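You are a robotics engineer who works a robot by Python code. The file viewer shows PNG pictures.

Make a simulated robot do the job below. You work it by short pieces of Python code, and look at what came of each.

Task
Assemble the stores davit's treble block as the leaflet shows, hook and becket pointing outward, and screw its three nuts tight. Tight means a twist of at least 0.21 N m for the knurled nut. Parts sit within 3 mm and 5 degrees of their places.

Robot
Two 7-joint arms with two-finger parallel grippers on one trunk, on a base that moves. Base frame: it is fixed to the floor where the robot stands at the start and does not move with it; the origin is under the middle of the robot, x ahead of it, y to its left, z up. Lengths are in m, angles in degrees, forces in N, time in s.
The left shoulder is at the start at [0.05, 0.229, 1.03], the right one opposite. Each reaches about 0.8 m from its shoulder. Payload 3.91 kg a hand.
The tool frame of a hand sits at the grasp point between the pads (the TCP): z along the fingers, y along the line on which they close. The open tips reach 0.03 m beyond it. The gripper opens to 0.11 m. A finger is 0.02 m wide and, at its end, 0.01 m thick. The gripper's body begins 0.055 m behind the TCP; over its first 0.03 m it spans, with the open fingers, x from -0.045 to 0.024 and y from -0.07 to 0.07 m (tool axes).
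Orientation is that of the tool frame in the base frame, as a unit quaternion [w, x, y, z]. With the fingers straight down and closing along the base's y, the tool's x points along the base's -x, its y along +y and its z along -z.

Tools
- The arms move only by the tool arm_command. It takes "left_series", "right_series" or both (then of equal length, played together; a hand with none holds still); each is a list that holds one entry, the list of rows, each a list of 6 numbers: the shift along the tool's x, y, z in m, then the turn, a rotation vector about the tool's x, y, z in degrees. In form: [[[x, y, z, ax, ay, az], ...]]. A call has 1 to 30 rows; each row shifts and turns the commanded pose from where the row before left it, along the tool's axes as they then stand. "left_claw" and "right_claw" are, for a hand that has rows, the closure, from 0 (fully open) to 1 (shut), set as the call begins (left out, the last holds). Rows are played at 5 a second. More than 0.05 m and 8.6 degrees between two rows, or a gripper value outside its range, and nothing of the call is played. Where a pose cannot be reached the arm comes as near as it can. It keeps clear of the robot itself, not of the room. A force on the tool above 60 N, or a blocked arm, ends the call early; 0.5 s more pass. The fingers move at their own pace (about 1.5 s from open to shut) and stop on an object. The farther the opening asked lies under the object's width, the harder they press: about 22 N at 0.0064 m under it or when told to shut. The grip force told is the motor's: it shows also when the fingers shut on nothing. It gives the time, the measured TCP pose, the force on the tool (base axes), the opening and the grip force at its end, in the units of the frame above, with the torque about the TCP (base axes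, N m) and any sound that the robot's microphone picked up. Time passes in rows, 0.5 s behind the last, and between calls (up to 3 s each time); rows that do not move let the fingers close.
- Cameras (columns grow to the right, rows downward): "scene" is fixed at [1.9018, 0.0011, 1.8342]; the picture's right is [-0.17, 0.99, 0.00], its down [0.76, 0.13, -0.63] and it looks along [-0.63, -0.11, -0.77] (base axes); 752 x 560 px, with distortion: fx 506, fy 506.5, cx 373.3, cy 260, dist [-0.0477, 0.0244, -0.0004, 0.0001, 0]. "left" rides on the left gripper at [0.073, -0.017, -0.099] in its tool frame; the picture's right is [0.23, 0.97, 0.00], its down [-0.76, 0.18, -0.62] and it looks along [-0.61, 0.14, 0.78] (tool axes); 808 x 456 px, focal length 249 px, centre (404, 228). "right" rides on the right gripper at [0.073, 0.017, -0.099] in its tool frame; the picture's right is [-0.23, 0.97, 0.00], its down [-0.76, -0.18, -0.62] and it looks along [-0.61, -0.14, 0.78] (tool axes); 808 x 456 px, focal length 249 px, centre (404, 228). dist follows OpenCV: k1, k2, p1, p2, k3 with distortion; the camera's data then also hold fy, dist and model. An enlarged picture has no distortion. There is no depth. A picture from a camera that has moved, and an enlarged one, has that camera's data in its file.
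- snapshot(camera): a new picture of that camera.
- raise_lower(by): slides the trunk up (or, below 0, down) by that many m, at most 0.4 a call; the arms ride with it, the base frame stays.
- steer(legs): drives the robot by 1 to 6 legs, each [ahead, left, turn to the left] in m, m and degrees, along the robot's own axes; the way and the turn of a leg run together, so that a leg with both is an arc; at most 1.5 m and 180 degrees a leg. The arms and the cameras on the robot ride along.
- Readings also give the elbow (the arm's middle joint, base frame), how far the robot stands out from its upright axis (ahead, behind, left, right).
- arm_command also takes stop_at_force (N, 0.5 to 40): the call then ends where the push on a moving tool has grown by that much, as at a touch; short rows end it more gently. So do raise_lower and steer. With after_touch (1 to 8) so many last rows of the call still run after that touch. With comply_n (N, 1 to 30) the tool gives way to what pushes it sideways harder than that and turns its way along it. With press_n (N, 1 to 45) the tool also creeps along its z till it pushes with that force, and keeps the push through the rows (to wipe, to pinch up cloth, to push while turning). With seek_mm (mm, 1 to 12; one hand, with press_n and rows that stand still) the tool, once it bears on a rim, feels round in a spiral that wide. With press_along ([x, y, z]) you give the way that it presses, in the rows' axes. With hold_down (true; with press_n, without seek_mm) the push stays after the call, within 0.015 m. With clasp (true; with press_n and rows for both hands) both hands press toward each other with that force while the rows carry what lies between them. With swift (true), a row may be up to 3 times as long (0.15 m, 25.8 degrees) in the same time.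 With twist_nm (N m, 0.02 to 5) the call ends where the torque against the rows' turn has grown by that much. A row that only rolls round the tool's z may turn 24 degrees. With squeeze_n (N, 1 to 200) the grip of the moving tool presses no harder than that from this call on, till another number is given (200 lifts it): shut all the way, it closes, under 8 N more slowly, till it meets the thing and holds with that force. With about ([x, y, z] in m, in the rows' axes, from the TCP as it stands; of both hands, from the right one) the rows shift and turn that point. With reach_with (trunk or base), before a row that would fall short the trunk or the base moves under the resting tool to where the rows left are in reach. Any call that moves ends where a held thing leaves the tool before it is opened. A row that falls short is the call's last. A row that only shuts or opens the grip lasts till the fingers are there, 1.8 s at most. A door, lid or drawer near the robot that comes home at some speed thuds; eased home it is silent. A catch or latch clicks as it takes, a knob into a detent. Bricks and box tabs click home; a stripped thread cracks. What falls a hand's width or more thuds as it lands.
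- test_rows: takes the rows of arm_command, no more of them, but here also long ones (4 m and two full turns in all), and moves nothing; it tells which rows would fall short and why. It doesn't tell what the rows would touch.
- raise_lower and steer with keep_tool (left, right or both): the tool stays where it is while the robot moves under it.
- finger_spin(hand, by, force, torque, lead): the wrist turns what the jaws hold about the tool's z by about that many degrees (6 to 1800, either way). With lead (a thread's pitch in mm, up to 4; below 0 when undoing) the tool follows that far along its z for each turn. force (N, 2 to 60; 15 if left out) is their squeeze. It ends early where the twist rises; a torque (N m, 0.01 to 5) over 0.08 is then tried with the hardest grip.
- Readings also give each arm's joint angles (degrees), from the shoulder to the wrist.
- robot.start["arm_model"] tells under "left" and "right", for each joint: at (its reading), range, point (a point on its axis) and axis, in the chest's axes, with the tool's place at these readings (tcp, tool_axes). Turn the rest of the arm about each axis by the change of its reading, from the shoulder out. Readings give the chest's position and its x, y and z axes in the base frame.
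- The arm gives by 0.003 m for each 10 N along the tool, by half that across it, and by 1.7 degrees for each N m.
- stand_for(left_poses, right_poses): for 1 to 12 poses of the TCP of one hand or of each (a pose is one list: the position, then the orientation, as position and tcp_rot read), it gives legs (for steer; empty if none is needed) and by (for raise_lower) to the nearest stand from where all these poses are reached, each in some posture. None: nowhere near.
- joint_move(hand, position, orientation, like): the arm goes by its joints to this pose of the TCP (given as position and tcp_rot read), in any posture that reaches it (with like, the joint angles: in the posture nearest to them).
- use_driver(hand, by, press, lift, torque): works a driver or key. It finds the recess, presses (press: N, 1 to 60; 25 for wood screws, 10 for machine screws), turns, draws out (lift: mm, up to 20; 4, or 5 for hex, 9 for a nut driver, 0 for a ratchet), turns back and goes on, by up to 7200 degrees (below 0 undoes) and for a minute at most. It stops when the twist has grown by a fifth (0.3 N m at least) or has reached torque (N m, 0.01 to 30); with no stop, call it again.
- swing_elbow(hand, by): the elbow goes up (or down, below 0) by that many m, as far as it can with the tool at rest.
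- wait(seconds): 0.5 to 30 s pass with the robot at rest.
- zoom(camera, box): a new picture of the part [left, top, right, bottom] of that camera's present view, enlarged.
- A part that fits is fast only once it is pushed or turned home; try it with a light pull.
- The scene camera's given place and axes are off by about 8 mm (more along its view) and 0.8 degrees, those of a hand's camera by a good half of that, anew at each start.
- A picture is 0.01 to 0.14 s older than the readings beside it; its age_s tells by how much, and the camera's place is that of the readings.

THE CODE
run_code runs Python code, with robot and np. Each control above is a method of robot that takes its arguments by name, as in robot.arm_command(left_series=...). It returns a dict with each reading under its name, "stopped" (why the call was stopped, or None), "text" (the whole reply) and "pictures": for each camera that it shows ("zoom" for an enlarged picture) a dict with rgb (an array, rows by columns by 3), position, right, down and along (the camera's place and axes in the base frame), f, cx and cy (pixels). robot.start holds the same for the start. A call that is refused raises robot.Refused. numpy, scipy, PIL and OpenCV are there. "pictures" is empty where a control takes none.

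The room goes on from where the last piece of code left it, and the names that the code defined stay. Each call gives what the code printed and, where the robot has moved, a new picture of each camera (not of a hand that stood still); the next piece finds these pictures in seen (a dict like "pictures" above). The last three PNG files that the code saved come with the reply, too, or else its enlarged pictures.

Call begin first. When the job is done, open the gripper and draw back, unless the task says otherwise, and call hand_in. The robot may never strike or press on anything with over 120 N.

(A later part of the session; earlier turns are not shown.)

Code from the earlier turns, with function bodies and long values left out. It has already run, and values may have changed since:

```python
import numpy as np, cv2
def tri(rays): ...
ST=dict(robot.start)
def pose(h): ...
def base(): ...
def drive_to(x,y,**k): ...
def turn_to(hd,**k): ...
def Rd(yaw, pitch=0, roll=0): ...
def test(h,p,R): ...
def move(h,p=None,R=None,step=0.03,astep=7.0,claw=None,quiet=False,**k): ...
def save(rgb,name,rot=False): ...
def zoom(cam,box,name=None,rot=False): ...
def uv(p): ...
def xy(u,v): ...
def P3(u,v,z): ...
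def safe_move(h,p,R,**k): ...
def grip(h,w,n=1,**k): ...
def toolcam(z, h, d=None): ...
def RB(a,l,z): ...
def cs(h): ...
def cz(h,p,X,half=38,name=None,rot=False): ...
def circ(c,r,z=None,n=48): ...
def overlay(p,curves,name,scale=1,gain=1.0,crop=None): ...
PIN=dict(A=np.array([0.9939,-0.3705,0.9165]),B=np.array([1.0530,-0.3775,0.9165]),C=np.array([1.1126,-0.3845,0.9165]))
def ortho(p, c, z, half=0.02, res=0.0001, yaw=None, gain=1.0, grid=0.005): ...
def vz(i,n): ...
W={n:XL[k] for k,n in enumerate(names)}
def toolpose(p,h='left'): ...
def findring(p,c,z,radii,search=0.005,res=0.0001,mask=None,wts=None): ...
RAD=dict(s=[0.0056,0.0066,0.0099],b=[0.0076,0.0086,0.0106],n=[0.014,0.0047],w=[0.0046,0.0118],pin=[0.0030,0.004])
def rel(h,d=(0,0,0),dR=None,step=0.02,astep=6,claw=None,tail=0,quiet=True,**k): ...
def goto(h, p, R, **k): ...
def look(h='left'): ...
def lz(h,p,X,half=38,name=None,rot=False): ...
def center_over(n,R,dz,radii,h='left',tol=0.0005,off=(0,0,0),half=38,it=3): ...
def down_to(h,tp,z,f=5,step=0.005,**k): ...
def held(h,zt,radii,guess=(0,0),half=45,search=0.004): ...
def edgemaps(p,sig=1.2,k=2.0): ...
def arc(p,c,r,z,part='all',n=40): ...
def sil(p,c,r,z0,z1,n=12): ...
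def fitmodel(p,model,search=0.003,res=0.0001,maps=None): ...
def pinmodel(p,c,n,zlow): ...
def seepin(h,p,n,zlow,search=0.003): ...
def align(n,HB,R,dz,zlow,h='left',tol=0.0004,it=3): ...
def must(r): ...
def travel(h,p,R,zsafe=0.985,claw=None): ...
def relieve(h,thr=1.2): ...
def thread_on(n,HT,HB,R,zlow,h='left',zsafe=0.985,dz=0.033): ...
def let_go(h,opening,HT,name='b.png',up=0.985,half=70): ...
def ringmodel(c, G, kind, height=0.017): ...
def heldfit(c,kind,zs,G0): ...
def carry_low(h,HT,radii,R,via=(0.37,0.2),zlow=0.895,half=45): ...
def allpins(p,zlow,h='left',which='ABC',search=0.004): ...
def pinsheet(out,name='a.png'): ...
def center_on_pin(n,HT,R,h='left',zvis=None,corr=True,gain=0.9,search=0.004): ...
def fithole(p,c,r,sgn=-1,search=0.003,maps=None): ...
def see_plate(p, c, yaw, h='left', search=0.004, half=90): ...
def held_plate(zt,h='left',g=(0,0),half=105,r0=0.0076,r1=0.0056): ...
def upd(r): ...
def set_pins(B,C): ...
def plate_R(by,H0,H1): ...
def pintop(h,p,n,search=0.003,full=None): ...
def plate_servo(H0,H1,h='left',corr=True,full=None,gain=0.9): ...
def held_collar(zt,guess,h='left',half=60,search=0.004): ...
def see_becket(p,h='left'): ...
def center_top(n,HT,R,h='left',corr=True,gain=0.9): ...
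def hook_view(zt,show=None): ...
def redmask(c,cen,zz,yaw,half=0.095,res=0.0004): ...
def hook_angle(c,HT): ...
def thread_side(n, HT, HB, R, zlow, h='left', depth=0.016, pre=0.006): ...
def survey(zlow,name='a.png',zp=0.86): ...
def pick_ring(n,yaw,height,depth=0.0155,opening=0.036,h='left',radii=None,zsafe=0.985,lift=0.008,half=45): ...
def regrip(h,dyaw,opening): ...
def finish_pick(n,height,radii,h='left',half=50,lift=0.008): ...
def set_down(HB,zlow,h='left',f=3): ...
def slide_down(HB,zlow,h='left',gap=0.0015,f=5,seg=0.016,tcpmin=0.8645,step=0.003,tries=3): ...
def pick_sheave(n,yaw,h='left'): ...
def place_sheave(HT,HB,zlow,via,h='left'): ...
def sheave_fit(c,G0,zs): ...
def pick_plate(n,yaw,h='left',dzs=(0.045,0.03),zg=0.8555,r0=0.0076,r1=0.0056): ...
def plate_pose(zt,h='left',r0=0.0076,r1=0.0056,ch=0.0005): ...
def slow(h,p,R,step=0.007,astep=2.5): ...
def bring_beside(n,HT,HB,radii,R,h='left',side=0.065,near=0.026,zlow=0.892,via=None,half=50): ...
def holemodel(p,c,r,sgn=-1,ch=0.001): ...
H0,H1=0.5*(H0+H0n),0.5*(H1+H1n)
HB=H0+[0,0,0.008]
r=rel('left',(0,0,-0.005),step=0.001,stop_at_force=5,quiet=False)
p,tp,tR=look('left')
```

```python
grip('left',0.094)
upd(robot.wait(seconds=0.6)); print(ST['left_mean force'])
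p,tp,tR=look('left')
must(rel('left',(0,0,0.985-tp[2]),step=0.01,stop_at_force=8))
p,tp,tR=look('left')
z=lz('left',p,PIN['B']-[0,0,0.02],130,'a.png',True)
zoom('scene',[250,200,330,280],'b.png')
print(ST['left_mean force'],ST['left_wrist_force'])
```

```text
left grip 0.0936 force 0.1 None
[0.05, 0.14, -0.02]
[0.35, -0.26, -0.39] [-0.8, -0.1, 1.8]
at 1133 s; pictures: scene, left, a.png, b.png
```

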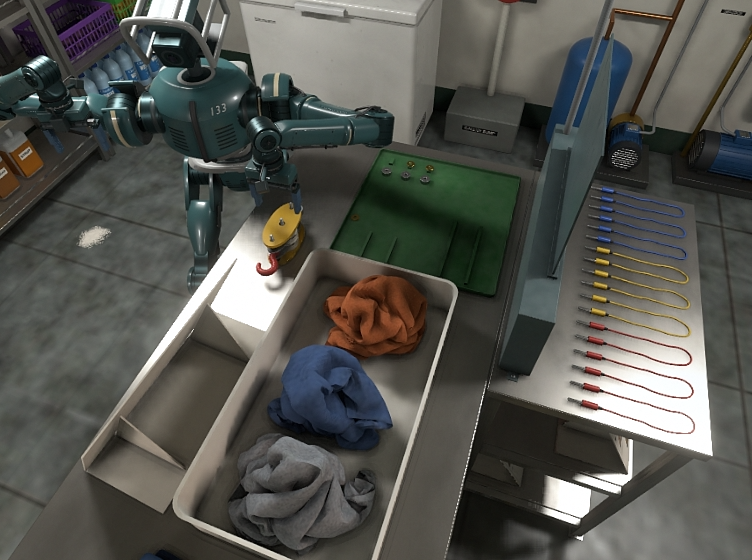

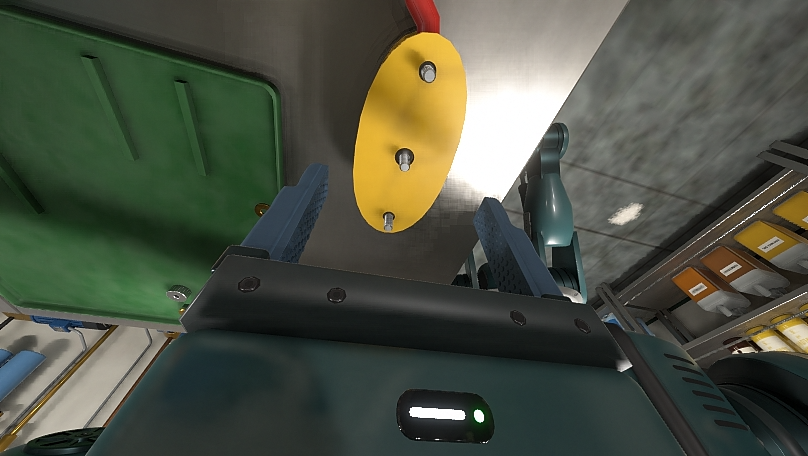

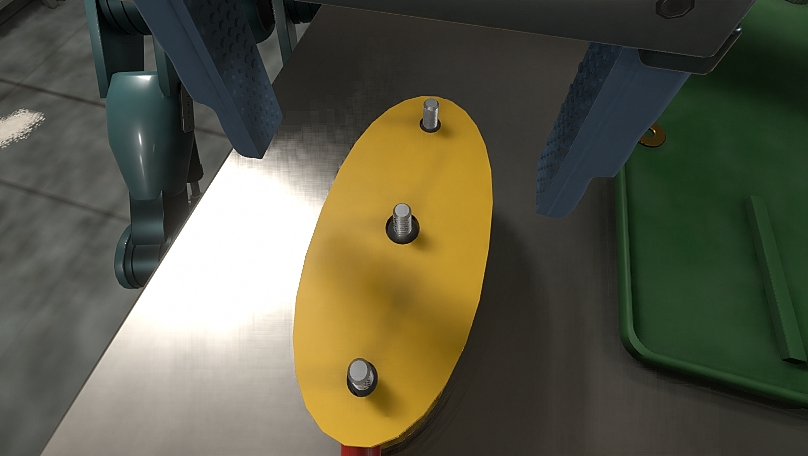

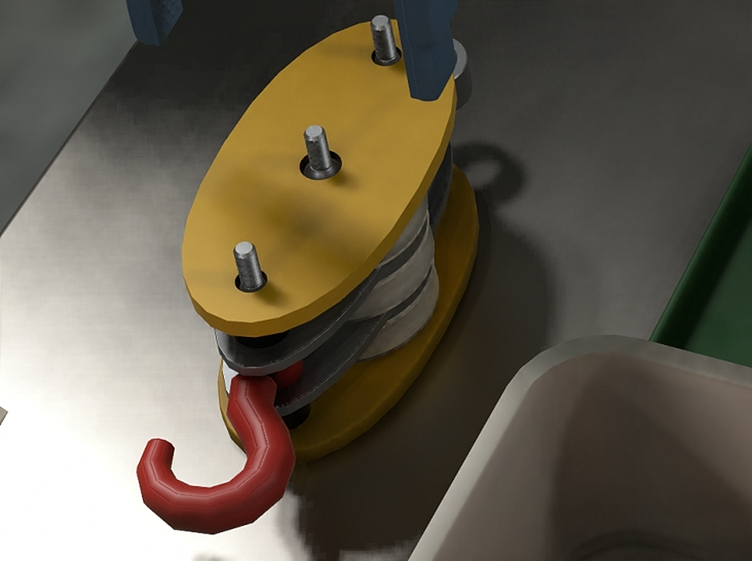

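```python
print(ST['left_joint angles'], ST['robot x, y, heading'])
for yaw in (82,127):
    print(test('left',P3(0.56,0.15,1.0),Rd(yaw))[:300])
print(RAD)
```

```text
[104.2, 54.6, -78.0, 115.8, -71.4, 107.0, 46.1] [0.7308, -0.672, 12.1]
every row is in reach
every row is in reach
{'s': [0.0056, 0.0066, 0.0099], 'b': [0.0076, 0.0086, 0.0106], 'n': [0.014, 0.0047], 'w': [0.0046, 0.0118], 'pin': [0.003, 0.004], 'h': [0.0116, 0.0126, 0.0345], 'k': [0.009, 0.011, 0.0145]}
at 1133 s; pictures: scene
```

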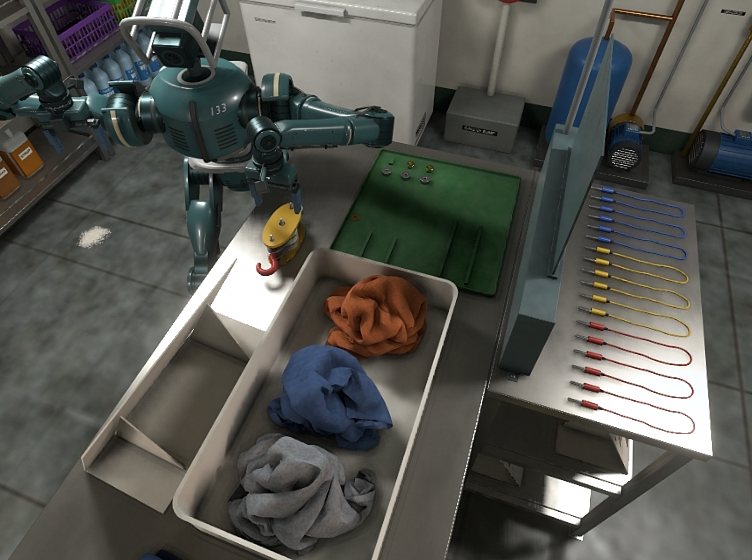

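```python
must(move('left',P3(0.56,0.15,1.0),Rd(82),claw=0))
e,by,z=survey(0.9,zp=0.86)
save(z['rgb'][::-1,::-1],'b.png')
print(ST['left_joint angles'])
```

```text
left at [ 1.0977 -0.3809  0.998 ] err mm [ 0.2  0.6 -2. ] ang 0.3 F [-0.3, 0.9, -0.7] w 0.1098 stop: None
A (np.float64(531.0), np.float64(180.0)) [0.7 0.  0. ] score 0.67
B (np.float64(462.0), np.float64(165.0)) [0.5 0.2 0. ] score 0.58
C (np.float64(387.0), np.float64(149.0)) [0.5 0.3 0. ] score 0.68
base [ 1.0527 -0.3798  0.9165] [0.5155 0.1439] yaw -8.13 AC 119.8
[107.4, 48.5, -82.6, 105.3, -73.2, 106.4, -50.0]
at 1137 s; pictures: scene, left, a.png, b.png
```

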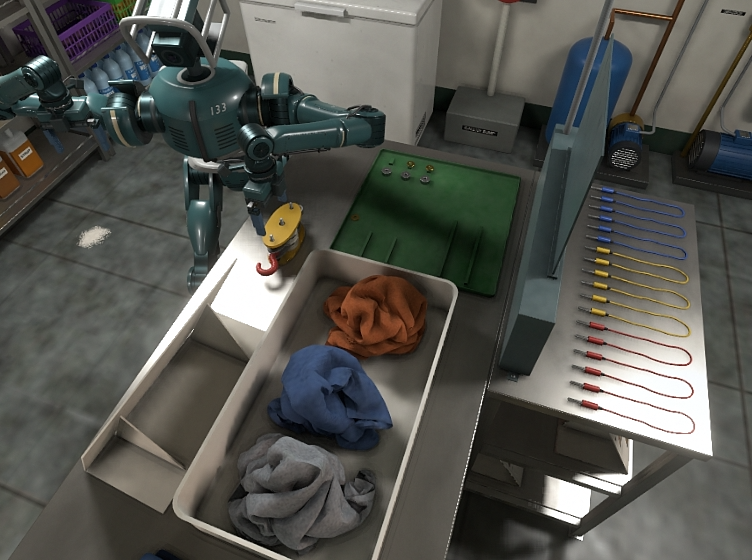

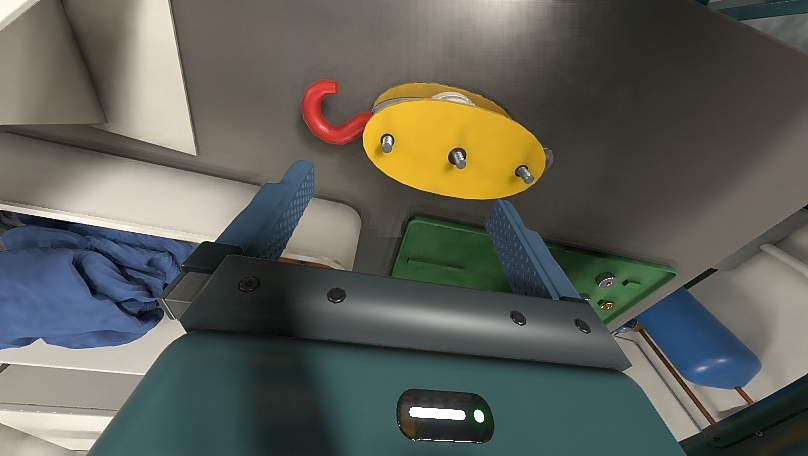

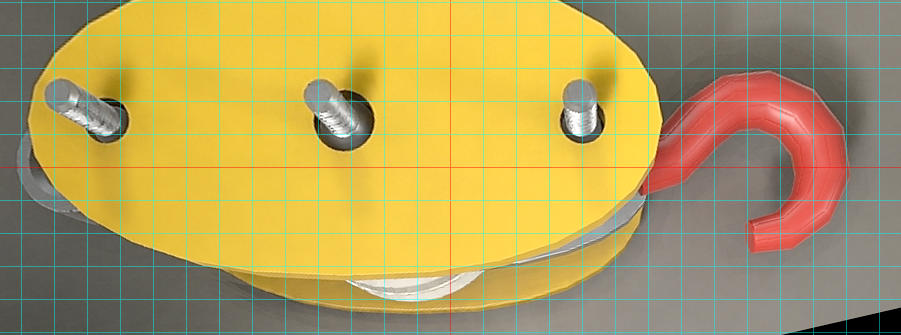

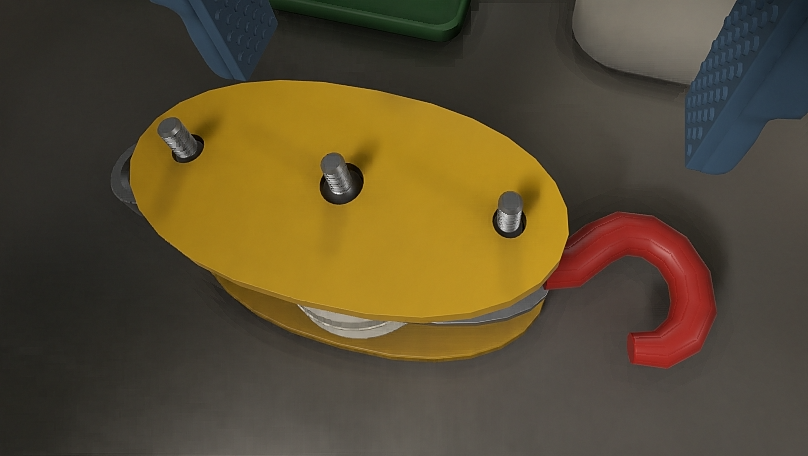

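```python
p,tp,tR=look('left')
mpz=None
for n,r0 in (('A',0.0066),('B',0.0086),('C',0.0066)):
    z=lz('left',p,PIN[n]-[0,0,0.012],35)
    mp=edgemaps(z)
    best=[]
    for zz in (0.896,0.8975,0.899,0.9005,0.902):
        for rr in (r0-0.0005,r0):
            c=np.array([PIN[n][0],PIN[n][1],zz])
            d,s,Xm=fitmodel(z,[arc(z,c,rr,zz,'near',60)],0.003,0.0001,mp)
            best.append((zz,rr,(d[:2]*1000).round(1).tolist(),round(s,2)))
    print(n,best)
```

```text
A [(0.896, 0.0060999999999999995, [-1.4, 1.6], 0.93), (0.896, 0.0066, [-2.0, 1.9], 0.8), (0.8975, 0.0060999999999999995, [-0.6, 1.0], 0.92), (0.8975, 0.0066, [-1.2, 1.2], 0.79), (0.899, 0.0060999999999999995, [0.2, 0.3], 0.91), (0.899, 0.0066, [-0.4, 0.6], 0.78), (0.9005, 0.0060999999999999995, [1.0, -0.3], 0.9), (0.9005, 0.0066, [0.4, -0.1], 0.76), (0.902, 0.0060999999999999995, [1.7, -0.9], 0.89), (0.902, 0.0066, [1.2, -0.7], 0.74)]
B [(0.896, 0.0081, [-0.7, 1.5], 0.94), (0.896, 0.0086, [-0.9, 2.1], 0.8), (0.8975, 0.0081, [-0.3, 1.0], 0.93), (0.8975, 0.0086, [-0.5, 1.6], 0.78), (0.899, 0.0081, [-0.0, 0.5], 0.92), (0.899, 0.0086, [-0.2, 1.1], 0.75), (0.9005, 0.0081, [0.4, -0.1], 0.91), (0.9005, 0.0086, [0.2, 0.5], 0.73), (0.902, 0.0081, [0.7, -0.6], 0.89), (0.902, 0.0086, [0.4, -0.1], 0.71)]
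C [(0.896, 0.0060999999999999995, [0.4, 1.4], 0.94), (0.896, 0.0066, [0.3, 2.0], 0.82), (0.8975, 0.0060999999999999995, [0.4, 0.9], 0.93), (0.8975, 0.0066, [0.2, 1.5], 0.81), (0.899, 0.0060999999999999995, [0.3, 0.4], 0.92), (0.899, 0.0066, [0.2, 1.0], 0.79), (0.9005, 0.0060999999999999995, [0.3, -0.0], 0.92), (0.9005, 0.0066, [0.1, 0.5], 0.78), (0.902, 0.0060999999999999995, [0.3, -0.5], 0.91), (0.902, 0.0066, [-0.0, -0.0], 0.76)]
at 1137 s; pictures: scene, 1951_zoom.png, 1952_zoom.png, 1953_zoom.png
```

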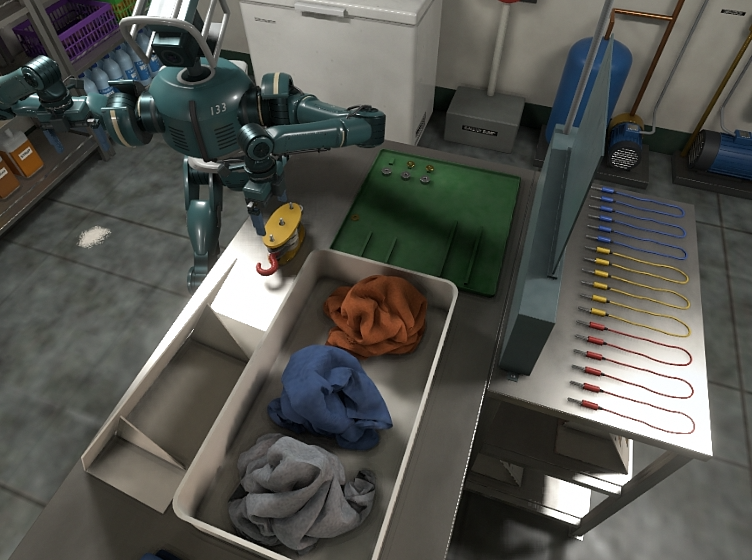

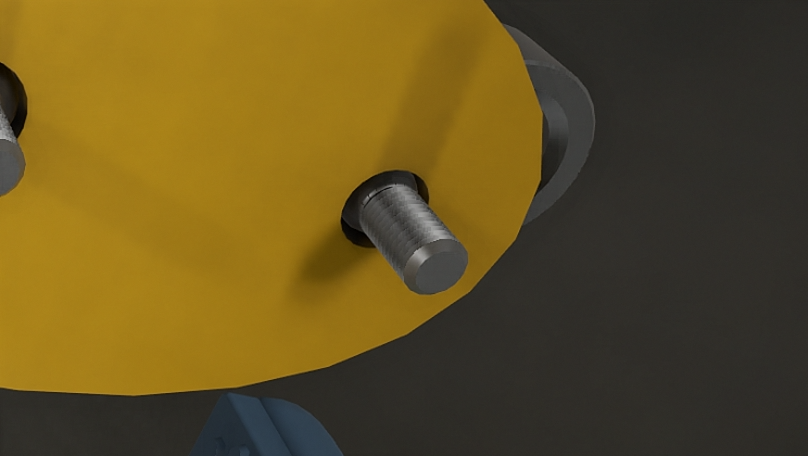

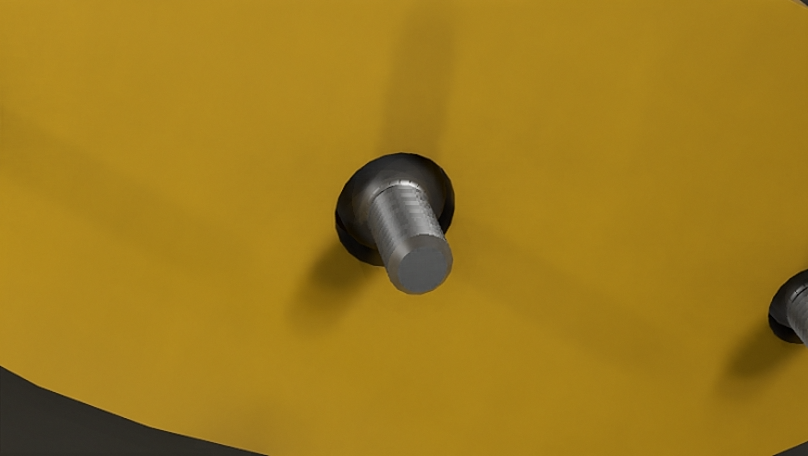

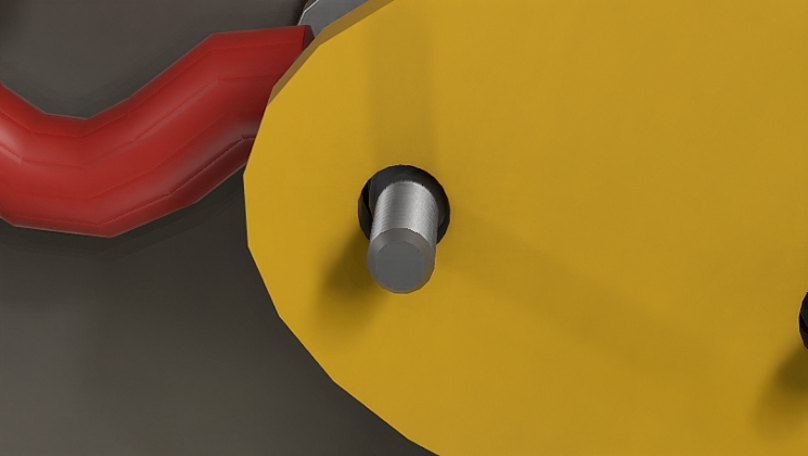

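```python
ZC=0.8998
print(test('left',P3(0.3,0.3,1.0),Rd(130)))
must(move('left',P3(0.3,0.3,1.0),Rd(130)))
print(test('left',P3(0.11,0.38,0.93),Rd(170)))
must(safe_move('left',P3(0.11,0.38,0.96),Rd(170),claw=1-0.04/0.11))
must(safe_move('left',P3(0.11,0.38,0.91),Rd(170)))
p,tp,tR=look('left'); z=lz('left',p,P3(0.12,0.37,0.83),110,'a.png',True)
print(ST['left_joint angles'],ST['left_elbow'])
```

```text
left hand would fall short: row 6, 7 (row 6: joint 1, 6 at its end (1 is at the shoulder); short by 0.039 m and 6.0 degrees; another posture of the arm reaches the last pose; with reach_with the robot looks for a place from which the rows are in reach)
!! left hand out of reach, approached as far as the arm can: row 8 (row 8: joint 6 at its end (1 is at the shoulder); short by 0.026 m and 4.0 degrees)
left at [ 0.9329 -0.2433  0.9988] err mm [ 65.4 -54.6  -1.2] ang 13.6 F [-0.1, -0.3, -0.5] w 0.1098 stop: left hand out of reach, approached as far as the arm can: row 8 (row 8: joint 6 at its end (1 is at the shoulder); short
Traceback (most recent call last):
  File "code126", line 3, in <module>
    must(move('left',P3(0.3,0.3,1.0),Rd(130)))
    ~~~~^^^^^^^^^^^^^^^^^^^^^^^^^^^^^^^^^^^^^^
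  File "code39", line 5, in must
    if r is None or r['stopped']: raise Exception('stopped: %s'%(None if r is None else r['stopped']))
                                  ^^^^^^^^^^^^^^^^^^^^^^^^^^^^^^^^^^^^^^^^^^^^^^^^^^^^^^^^^^^^^^^^^^^^
Exception: stopped: left hand out of reach, approached as far as the arm can: row 8 (row 8: joint 6 at its end (1 is at the shoulder); short
at 1140 s; pictures: scene, left
```

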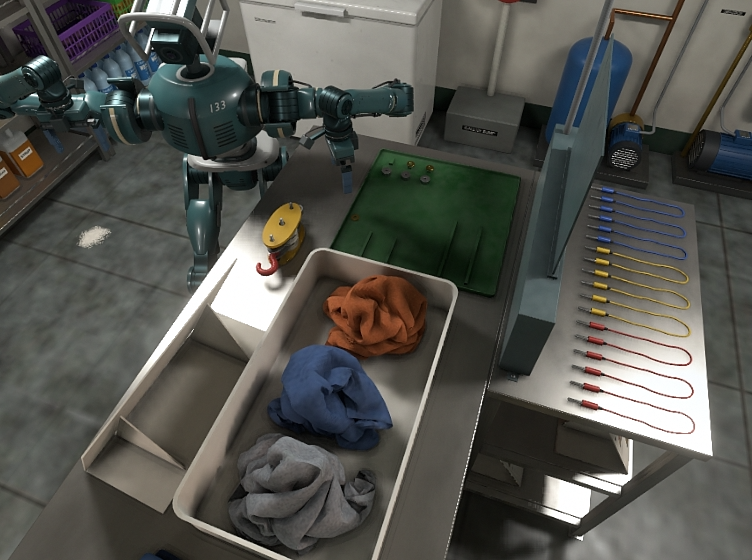

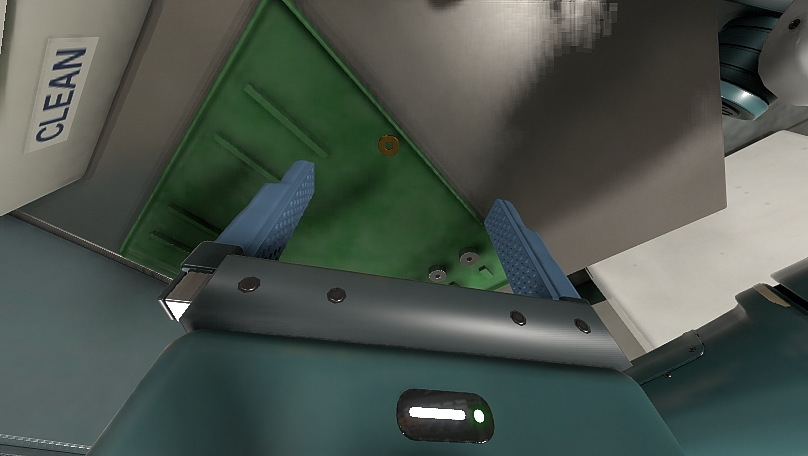

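```python
print(ST['stands out'],ST['right_position'],ST['right_elbow'],ST['left_joint angles'],ST['trunk travel left (down, up)'],ST['chest position'])
print(uv(np.array(ST['right_position'])),uv(np.array(ST['right_elbow'])))
r=safe_move('left',P3(0.40,0.42,0.97),Rd(110))
print(ST['left_joint angles'])
```

```text
[0.358, 0.295, 0.6, 0.595] [0.984, -0.9206, 1.0539] [0.912, -1.1788, 1.1067] [117.2, 88.8, -84.6, 124.9, -69.8, 115.8, -34.8] [-0.248, 0.255] [0.7302, -0.6741, 1.0384]
[ 0.5418 -0.4006] [ 0.5157 -0.6674]
left at [ 0.9877 -0.0887  0.9717] err mm [ 0.8 -0.9  1.7] ang 0.3 F [-0.4, -0.3, 0.1] w 0.1098 stop: None
[118.1, 86.0, -99.4, 93.3, -87.0, 108.7, -74.6]
at 1143 s; pictures: scene, left
```

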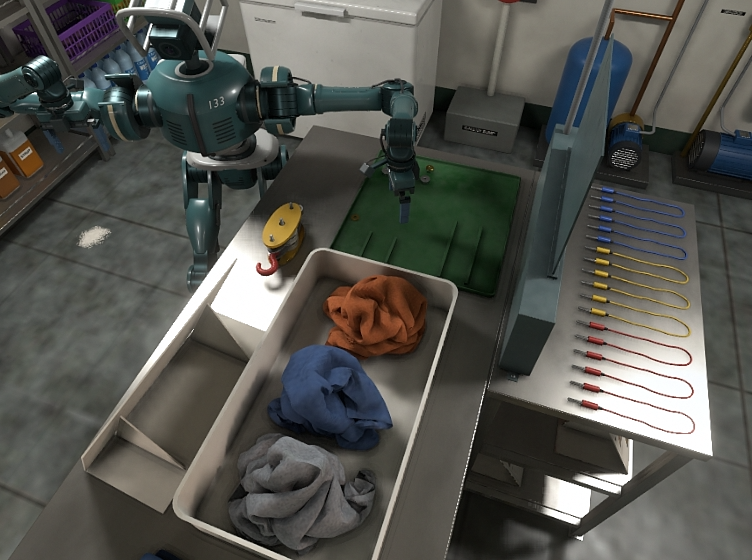

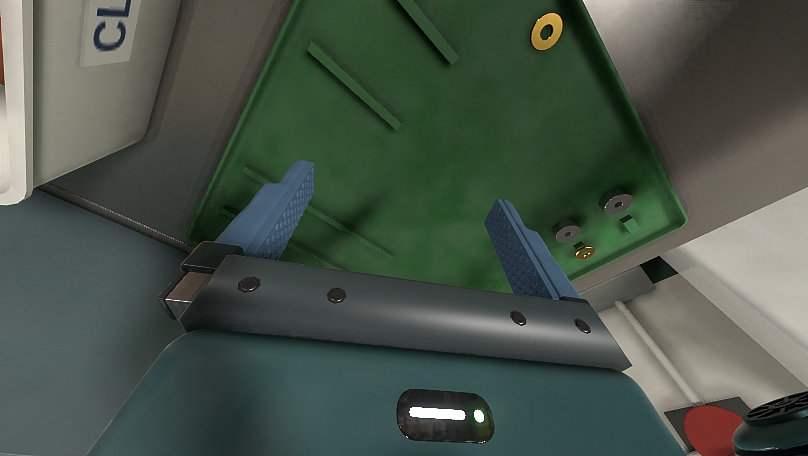

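```python
must(drive_to(*xy(0.38,-0.25),keep_tool='left'))
must(turn_to(46,keep_tool='left'))
print(ST['left_joint angles'])
must(turn_to(80,keep_tool='left'))
print(uv(np.array(base()[:2].tolist()+[0]) if hasattr(base(),'tolist') else np.array(base())),ST['left_joint angles'],uv(np.array(ST['right_position'])))
```

```text
drive [ 0.8497 -0.7455 12.2   ] None
turn [ 0.8493 -0.7508 46.3   ] None
[102.8, 44.1, -91.7, 61.4, -85.7, 101.1, -98.3]
!! cut short: leg 1
turn [ 0.8458 -0.7488 61.6   ] None
[ 0.3759 -0.2554] [100.7, 10.1, -91.0, 26.5, -86.5, 100.1, -114.4] [ 0.7193 -0.1586]
at 1154 s; pictures: scene, right, left
```

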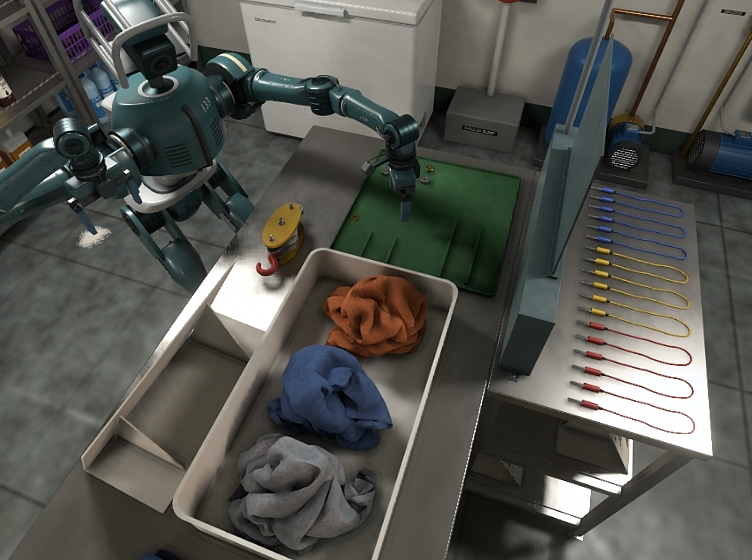

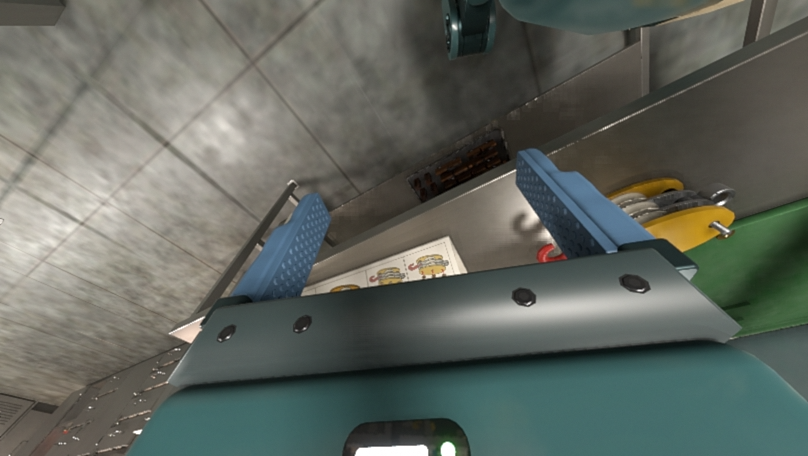

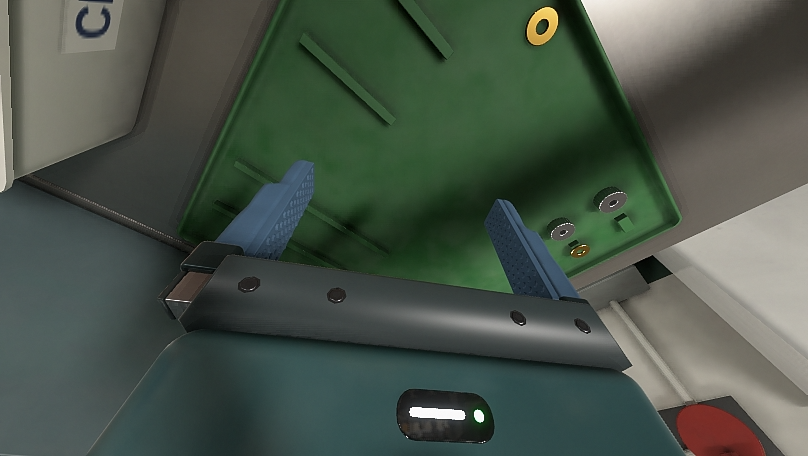

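```python
must(safe_move('left',P3(0.22,0.33,0.97),Rd(150)))
must(turn_to(80,keep_tool='left'))
print(uv(np.array(list(base()[:2])+[0])),ST['left_joint angles'],uv(np.array(ST['right_position'])))
must(safe_move('left',P3(0.12,0.38,0.95),Rd(170),claw=1-0.04/0.11))
must(safe_move('left',P3(0.12,0.38,0.905),Rd(170)))
p,tp,tR=look('left'); z=lz('left',p,P3(0.12,0.37,0.83),110,'a.png',True)
print(ST['left_joint angles'],ST['left_elbow'])
```

```text
left at [ 0.7918 -0.1463  0.9708] err mm [-2.2 -1.1  0.8] ang 0.1 F [0.2, -0.7, -0.3] w 0.1098 stop: None
turn [ 0.8469 -0.744  79.6   ] None
[ 0.3761 -0.2505] [101.6, 21.9, -88.6, 59.4, -83.5, 100.6, -71.6] [ 0.6716 -0.0555]
left at [ 0.7042 -0.0803  0.9509] err mm [ 0.  -1.7  0.9] ang 0.2 F [-0.4, 0.2, -0.3] w 0.0396 stop: None
left at [ 0.7056 -0.0762  0.9045] err mm [ 1.4  2.4 -0.5] ang 0.2 F [-0.6, 0.4, -0.2] w 0.0396 stop: None
[97.2, 22.5, -91.7, 39.5, -86.6, 95.6, -72.7] [0.5858, -0.3513, 1.0639]
at 1162 s; pictures: scene, right, left, a.png
```

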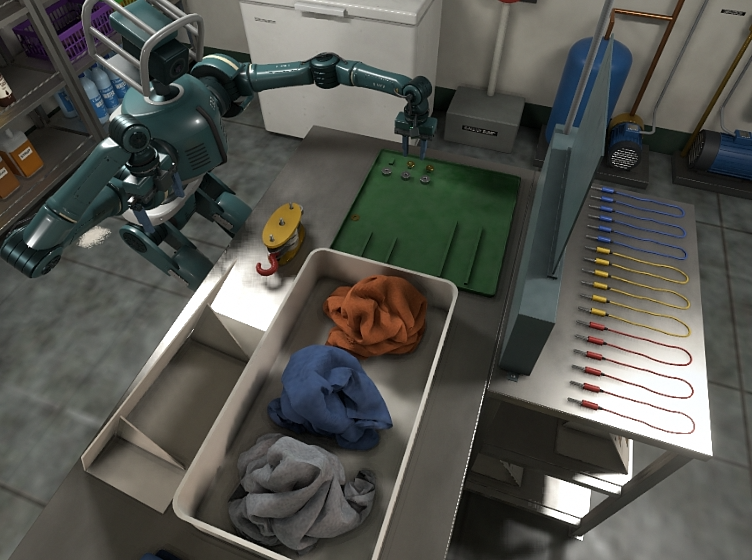

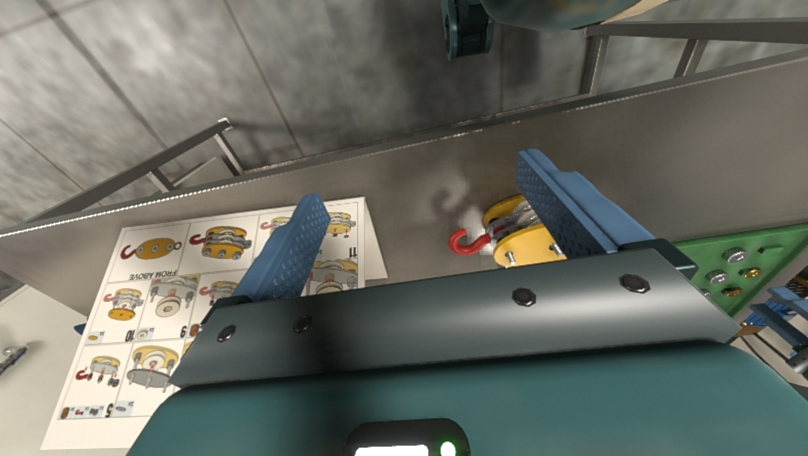

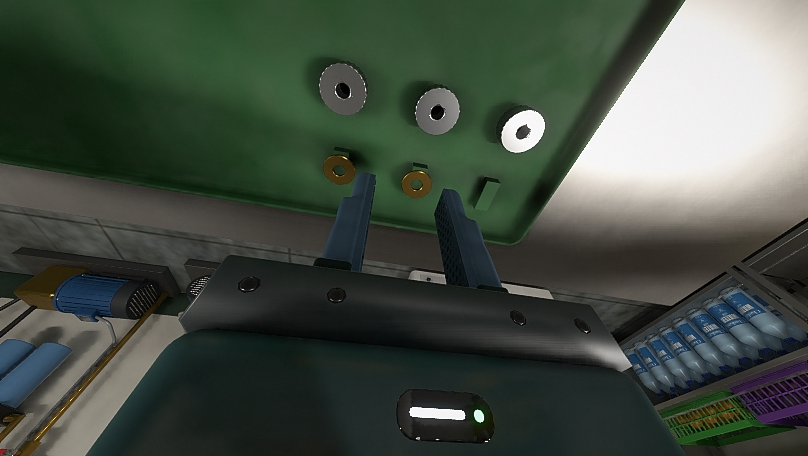

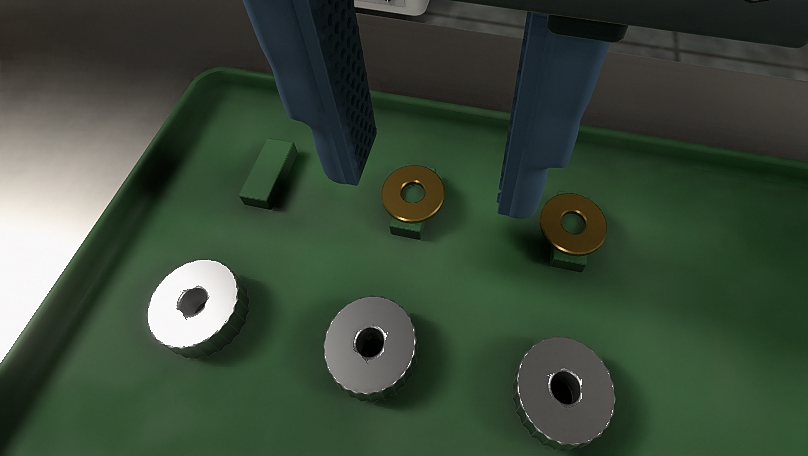

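```python
G={'w1':P3(0.11,0.37,0.834),'w2':P3(0.11,0.43,0.834)}
def obs_ring(p,G,radii,half=40,search=0.008):
    z=lz('left',p,G,half); X,s=findring(z,G,G[2],radii,search); o=np.array(z['position']); d=X-o
    return (o,d/np.linalg.norm(d)),X,s,z
RS={k:[] for k in G}
for k in G:
    ry,X,s,z=obs_ring(p,G[k],RAD['w']); RS[k].append(ry); print(k,X,uv(X),s)
must(safe_move('left',P3(0.05,0.40,0.915),Rd(170),claw=0))
p,tp,tR=look('left')
for k in G:
    ry,X,s,z=obs_ring(p,G[k],RAD['w']); RS[k].append(ry); print(k,X,uv(X),s)
for k in G: print(k,tri(RS[k]))
z=lz('left',p,P3(0.11,0.37,0.83),110,'a.png',True)
```

```text
w1 [ 0.69   -0.0859  0.834 ] [0.1073 0.3703] 0.9483633078431142
w2 [ 0.6996 -0.0271  0.834 ] [0.1066 0.4299] 0.9213684665360995
SKIP left hand would fall short: row 2 (row 2: the arm is stretched; short by 0.01 m and 0.0 degrees; the last pose is in reach with the trunk moved by 0.05 m; with reach_with the robot looks for a place from which the rows are in reach)
Traceback (most recent call last):
  File "code130", line 8, in <module>
    must(safe_move('left',P3(0.05,0.40,0.915),Rd(170),claw=0))
    ~~~~^^^^^^^^^^^^^^^^^^^^^^^^^^^^^^^^^^^^^^^^^^^^^^^^^^^^^^
  File "code39", line 5, in must
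    if r is None or r['stopped']: raise Exception('stopped: %s'%(None if r is None else r['stopped']))
                                  ^^^^^^^^^^^^^^^^^^^^^^^^^^^^^^^^^^^^^^^^^^^^^^^^^^^^^^^^^^^^^^^^^^^^
Exception: stopped: None
at 1162 s; pictures: scene, 1976_zoom.png, 1977_zoom.png
```

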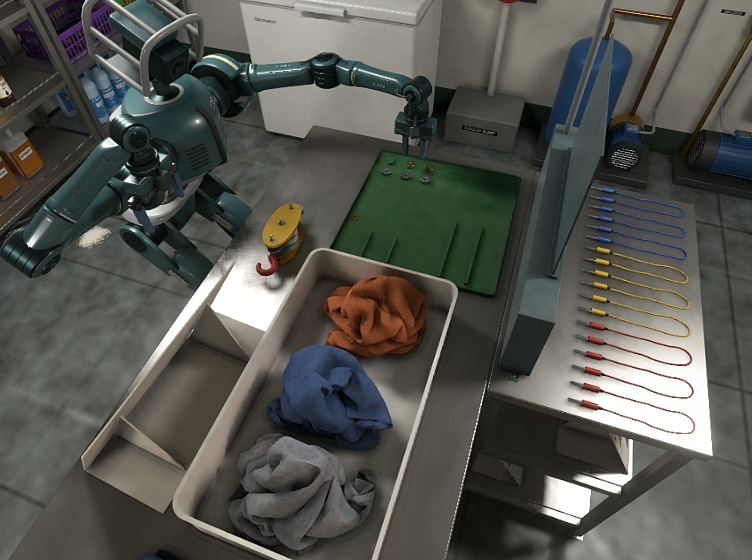

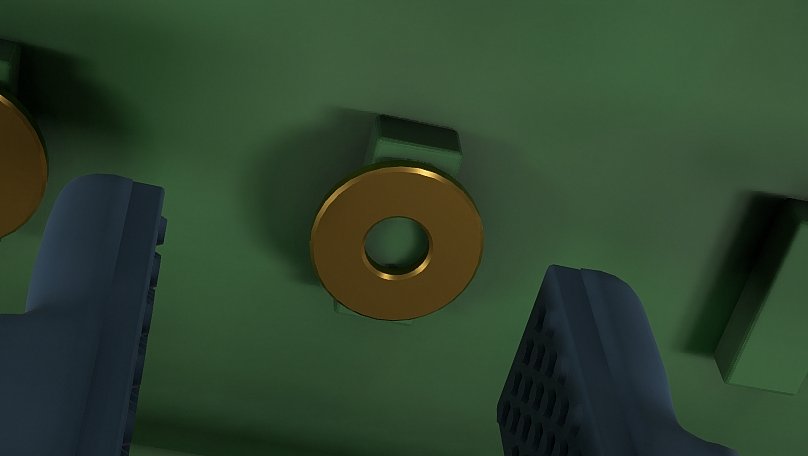

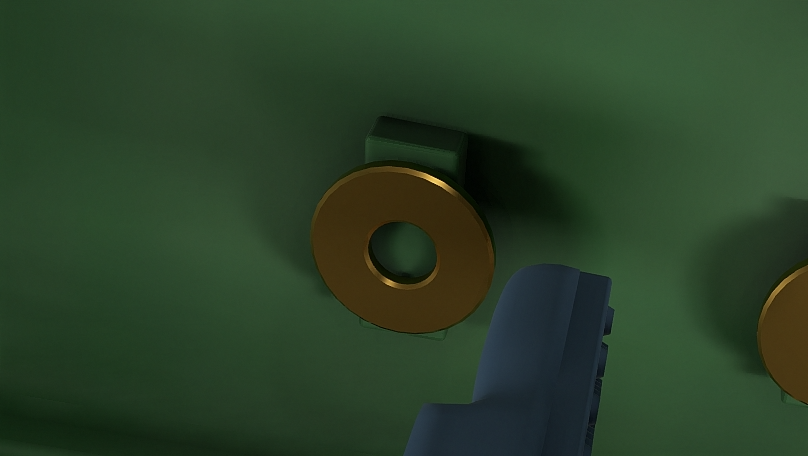

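```python
must(safe_move('left',P3(0.12,0.36,0.93),Rd(170),claw=0))
must(turn_to(64,keep_tool='left'))
must(safe_move('left',P3(0.05,0.40,0.915),Rd(170),claw=0))
p,tp,tR=look('left')
for k in G:
    ry,X,s,z=obs_ring(p,G[k],RAD['w']); RS[k].append(ry); print(k,X,uv(X),s)
for k in G: print(k,tri(RS[k]))
z=lz('left',p,P3(0.11,0.37,0.83),110,'a.png',True); print(ST['left_joint angles'])
```

```text
left at [ 0.701  -0.0984  0.9315] err mm [ 0.3 -0.1  1.5] ang 0.5 F [-0.9, 1.2, 0.5] w 0.1011 stop: None
turn [ 0.8459 -0.7494 64.    ] None
left at [ 0.6398 -0.0417  0.9156] err mm [1.1 5.1 0.6] ang 0.2 F [-0.5, -0.2, -0.5] w 0.1099 stop: None
w1 [ 0.6893 -0.0851  0.834 ] [0.1065 0.371 ] 0.9801597614610897
w2 [ 0.6989 -0.0265  0.834 ] [0.1058 0.4304] 0.9512660588760675
w1 (array([ 0.6888, -0.086 ,  0.8316]), [0.00019849215548916008, 0.00019849215548909782])
w2 (array([ 0.6986, -0.0265,  0.8319]), [9.794744797534869e-05, 9.794744797528838e-05])
[99.3, 54.1, -90.6, 52.7, -90.0, 98.9, -75.3]
at 1167 s; pictures: scene, right, left, a.png
```

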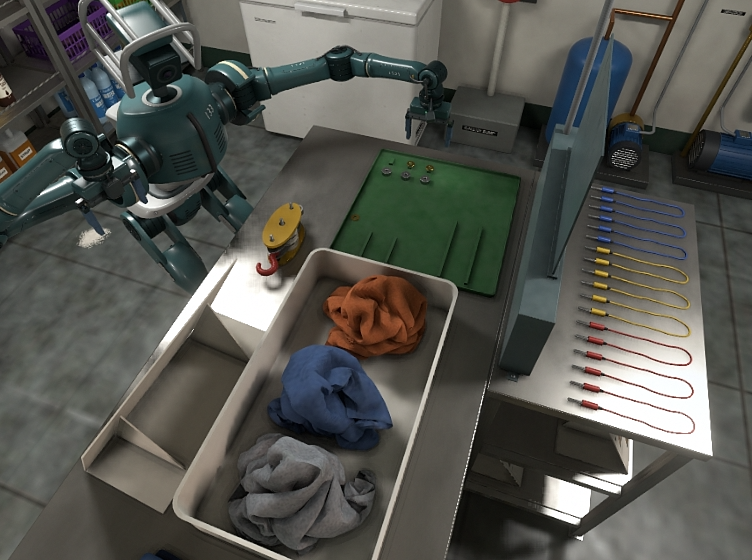

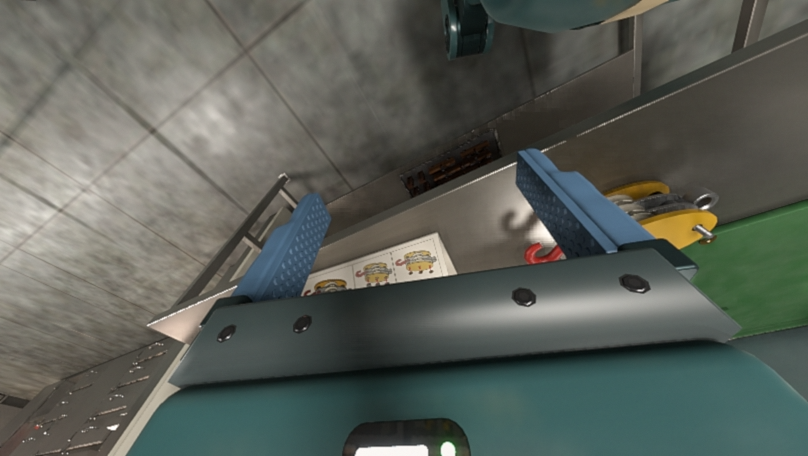

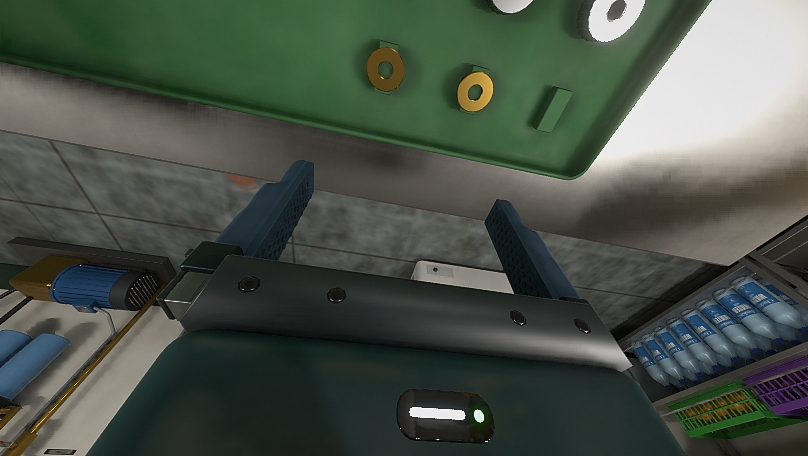

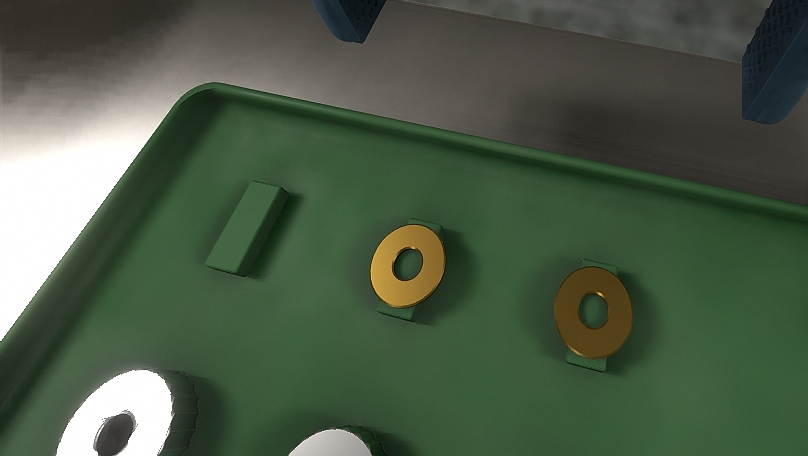

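```python
W['w1']=np.array([0.6888,-0.086,0.832]); W['w2']=np.array([0.6986,-0.0265,0.832])
for q in (P3(0.30,0.22,0.875),P3(0.31,0.15,0.853),P3(0.385,0.142,0.853),P3(0.385,0.142,0.95),P3(0.575,0.146,0.95)):
    print(test('left',q,Rd(171))[:150])
HT,HB,im=pick_ring('w1',171,0.0025,depth=0.008,opening=0.036,zsafe=0.91,lift=0.006)
save(im,'a.png')
```

```text
every row is in reach
every row is in reach
every row is in reach
every row is in reach
every row is in reach
w1 [688.4 -86.2 832. ] score 0.87 d [-1.3 -0.1 -9.7] ang 0.12
w1 [688.8 -85.3 832. ] score 0.90 d [-2.1  1.2  0.2] ang 0.08
w1 [688.7 -86.5 832. ] score 0.91 d [ 2.1  0.1 -0.9] ang 0.25
left at [0.6893, -0.0857, 0.8544] F [-0.3, 0.6, 0.5] None w 0.0362 stop: None
left grip 0.0231 force 22.1 None
held [-1.3   0.2  22.98] score 0.80
held [-1.2   0.2  22.98] score 0.76
width 0.0231
at 1181 s; pictures: scene, left, a.png
```

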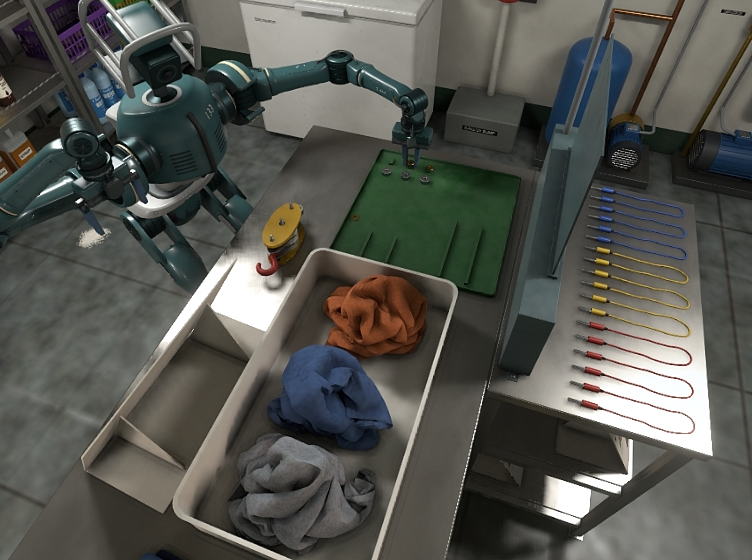

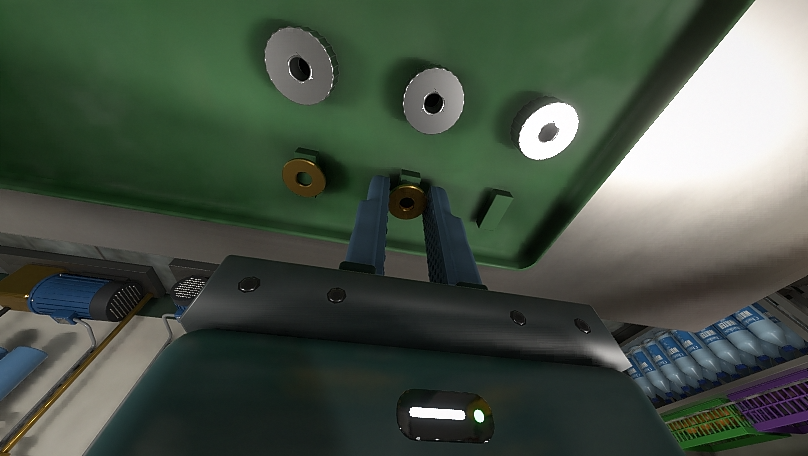

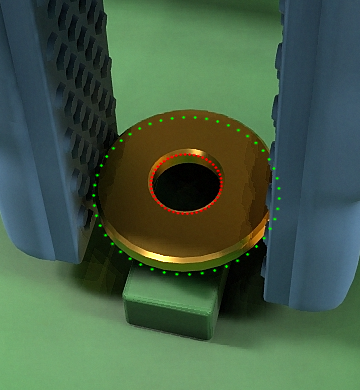

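```python
R=Rd(171.9)
def chk(tag,radii,HT,tol=0.0009,half=50):
    H2,c=held('left',HT[2],radii,guess=HT[:2],half=half); print('  ',tag,'width',ST['left_grip_width'])
    if np.linalg.norm(H2-HT)>tol:
        save(overlay(c,[circ(HT,r_) for r_ in radii],None,1,2.0,(230,30,590,420))[::-1,::-1],'a.png'); raise Exception('moved in the fingers')
    return H2,c
def low_carry(HT,radii,R,zt=0.855,zc=0.88):
    p0,_=pose('left'); must(rel('left',(0,0,zc-p0[2]),step=0.007))
    slow('left',P3(0.29,0.20,zc),R,step=0.012)
    slow('left',P3(0.305,0.144,zt+0.003),R,step=0.008); chk('table',radii,HT)
    must(move('left',P3(0.35,0.143,zt),R,step=0.005,stop_at_force=4,quiet=True)); chk('10 cm',radii,HT)
    must(move('left',P3(0.383,0.142,zt),R,step=0.005,stop_at_force=4,quiet=True)); return chk('7 cm',radii,HT)
H2,c=low_carry(HT,RAD['w'],R)
save(overlay(c,[circ(HT,r_) for r_ in RAD['w']],None,1,2.0,(230,30,590,420))[::-1,::-1],'a.png')
```

```text
held [-1.2   0.2  22.98] score 0.80
   table width 0.0231
held [-1.2   0.2  22.98] score 0.75
   10 cm width 0.0231
held [-1.3   0.1  22.98] score 0.78
   7 cm width 0.0231
at 1194 s; pictures: scene, left, a.png
```

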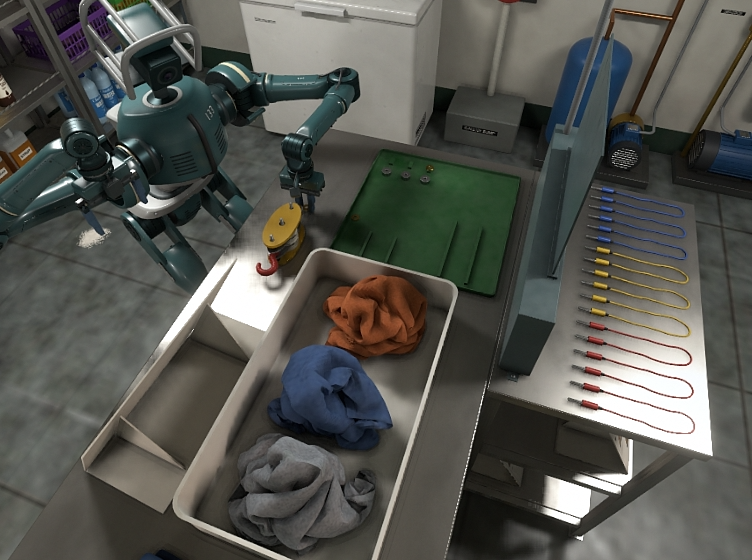

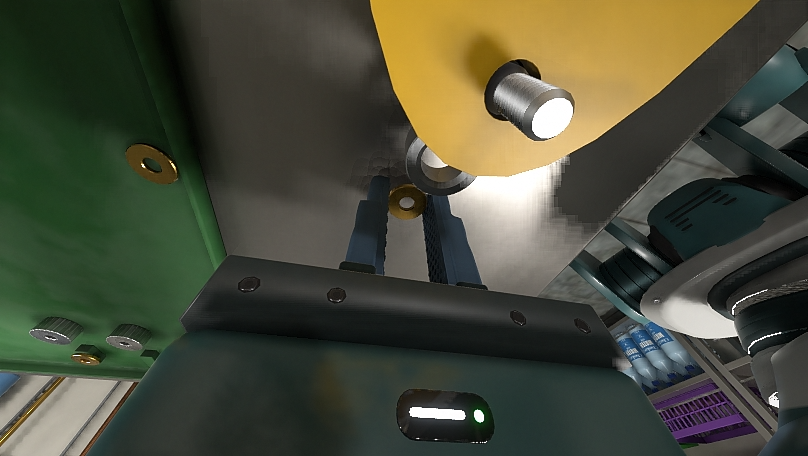

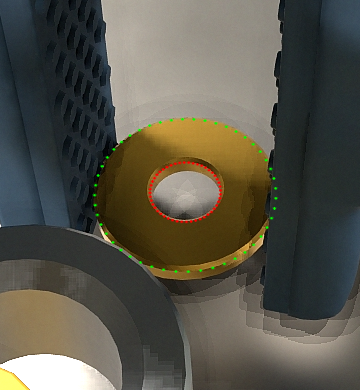

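```python
must(rel('left',(0,0,0.02),step=0.005)); chk('rise 20',RAD['w'],HT)
p,tp,tR=look('left')
zT=PIN['A'][2]+0.007+HB[2]
must(rel('left',(0,0,zT-tp[2]),step=0.007)); chk('up',RAD['w'],HT)
q=PIN['A']-e*0.028; slow('left',[q[0],q[1],zT],R,step=0.005)
H2,c=chk('near',RAD['w'],HT)
save(overlay(c,[circ(HT,r_) for r_ in RAD['w']],None,1,2.0,(230,30,590,420))[::-1,::-1],'a.png')
```

```text
held [-1.3   0.1  22.98] score 0.79
   rise 20 width 0.0231
held [-1.2   0.2  22.98] score 0.78
   up width 0.0231
held [-1.2   0.2  22.98] score 0.79
   near width 0.0231
at 1202 s; pictures: scene, left, a.png
```

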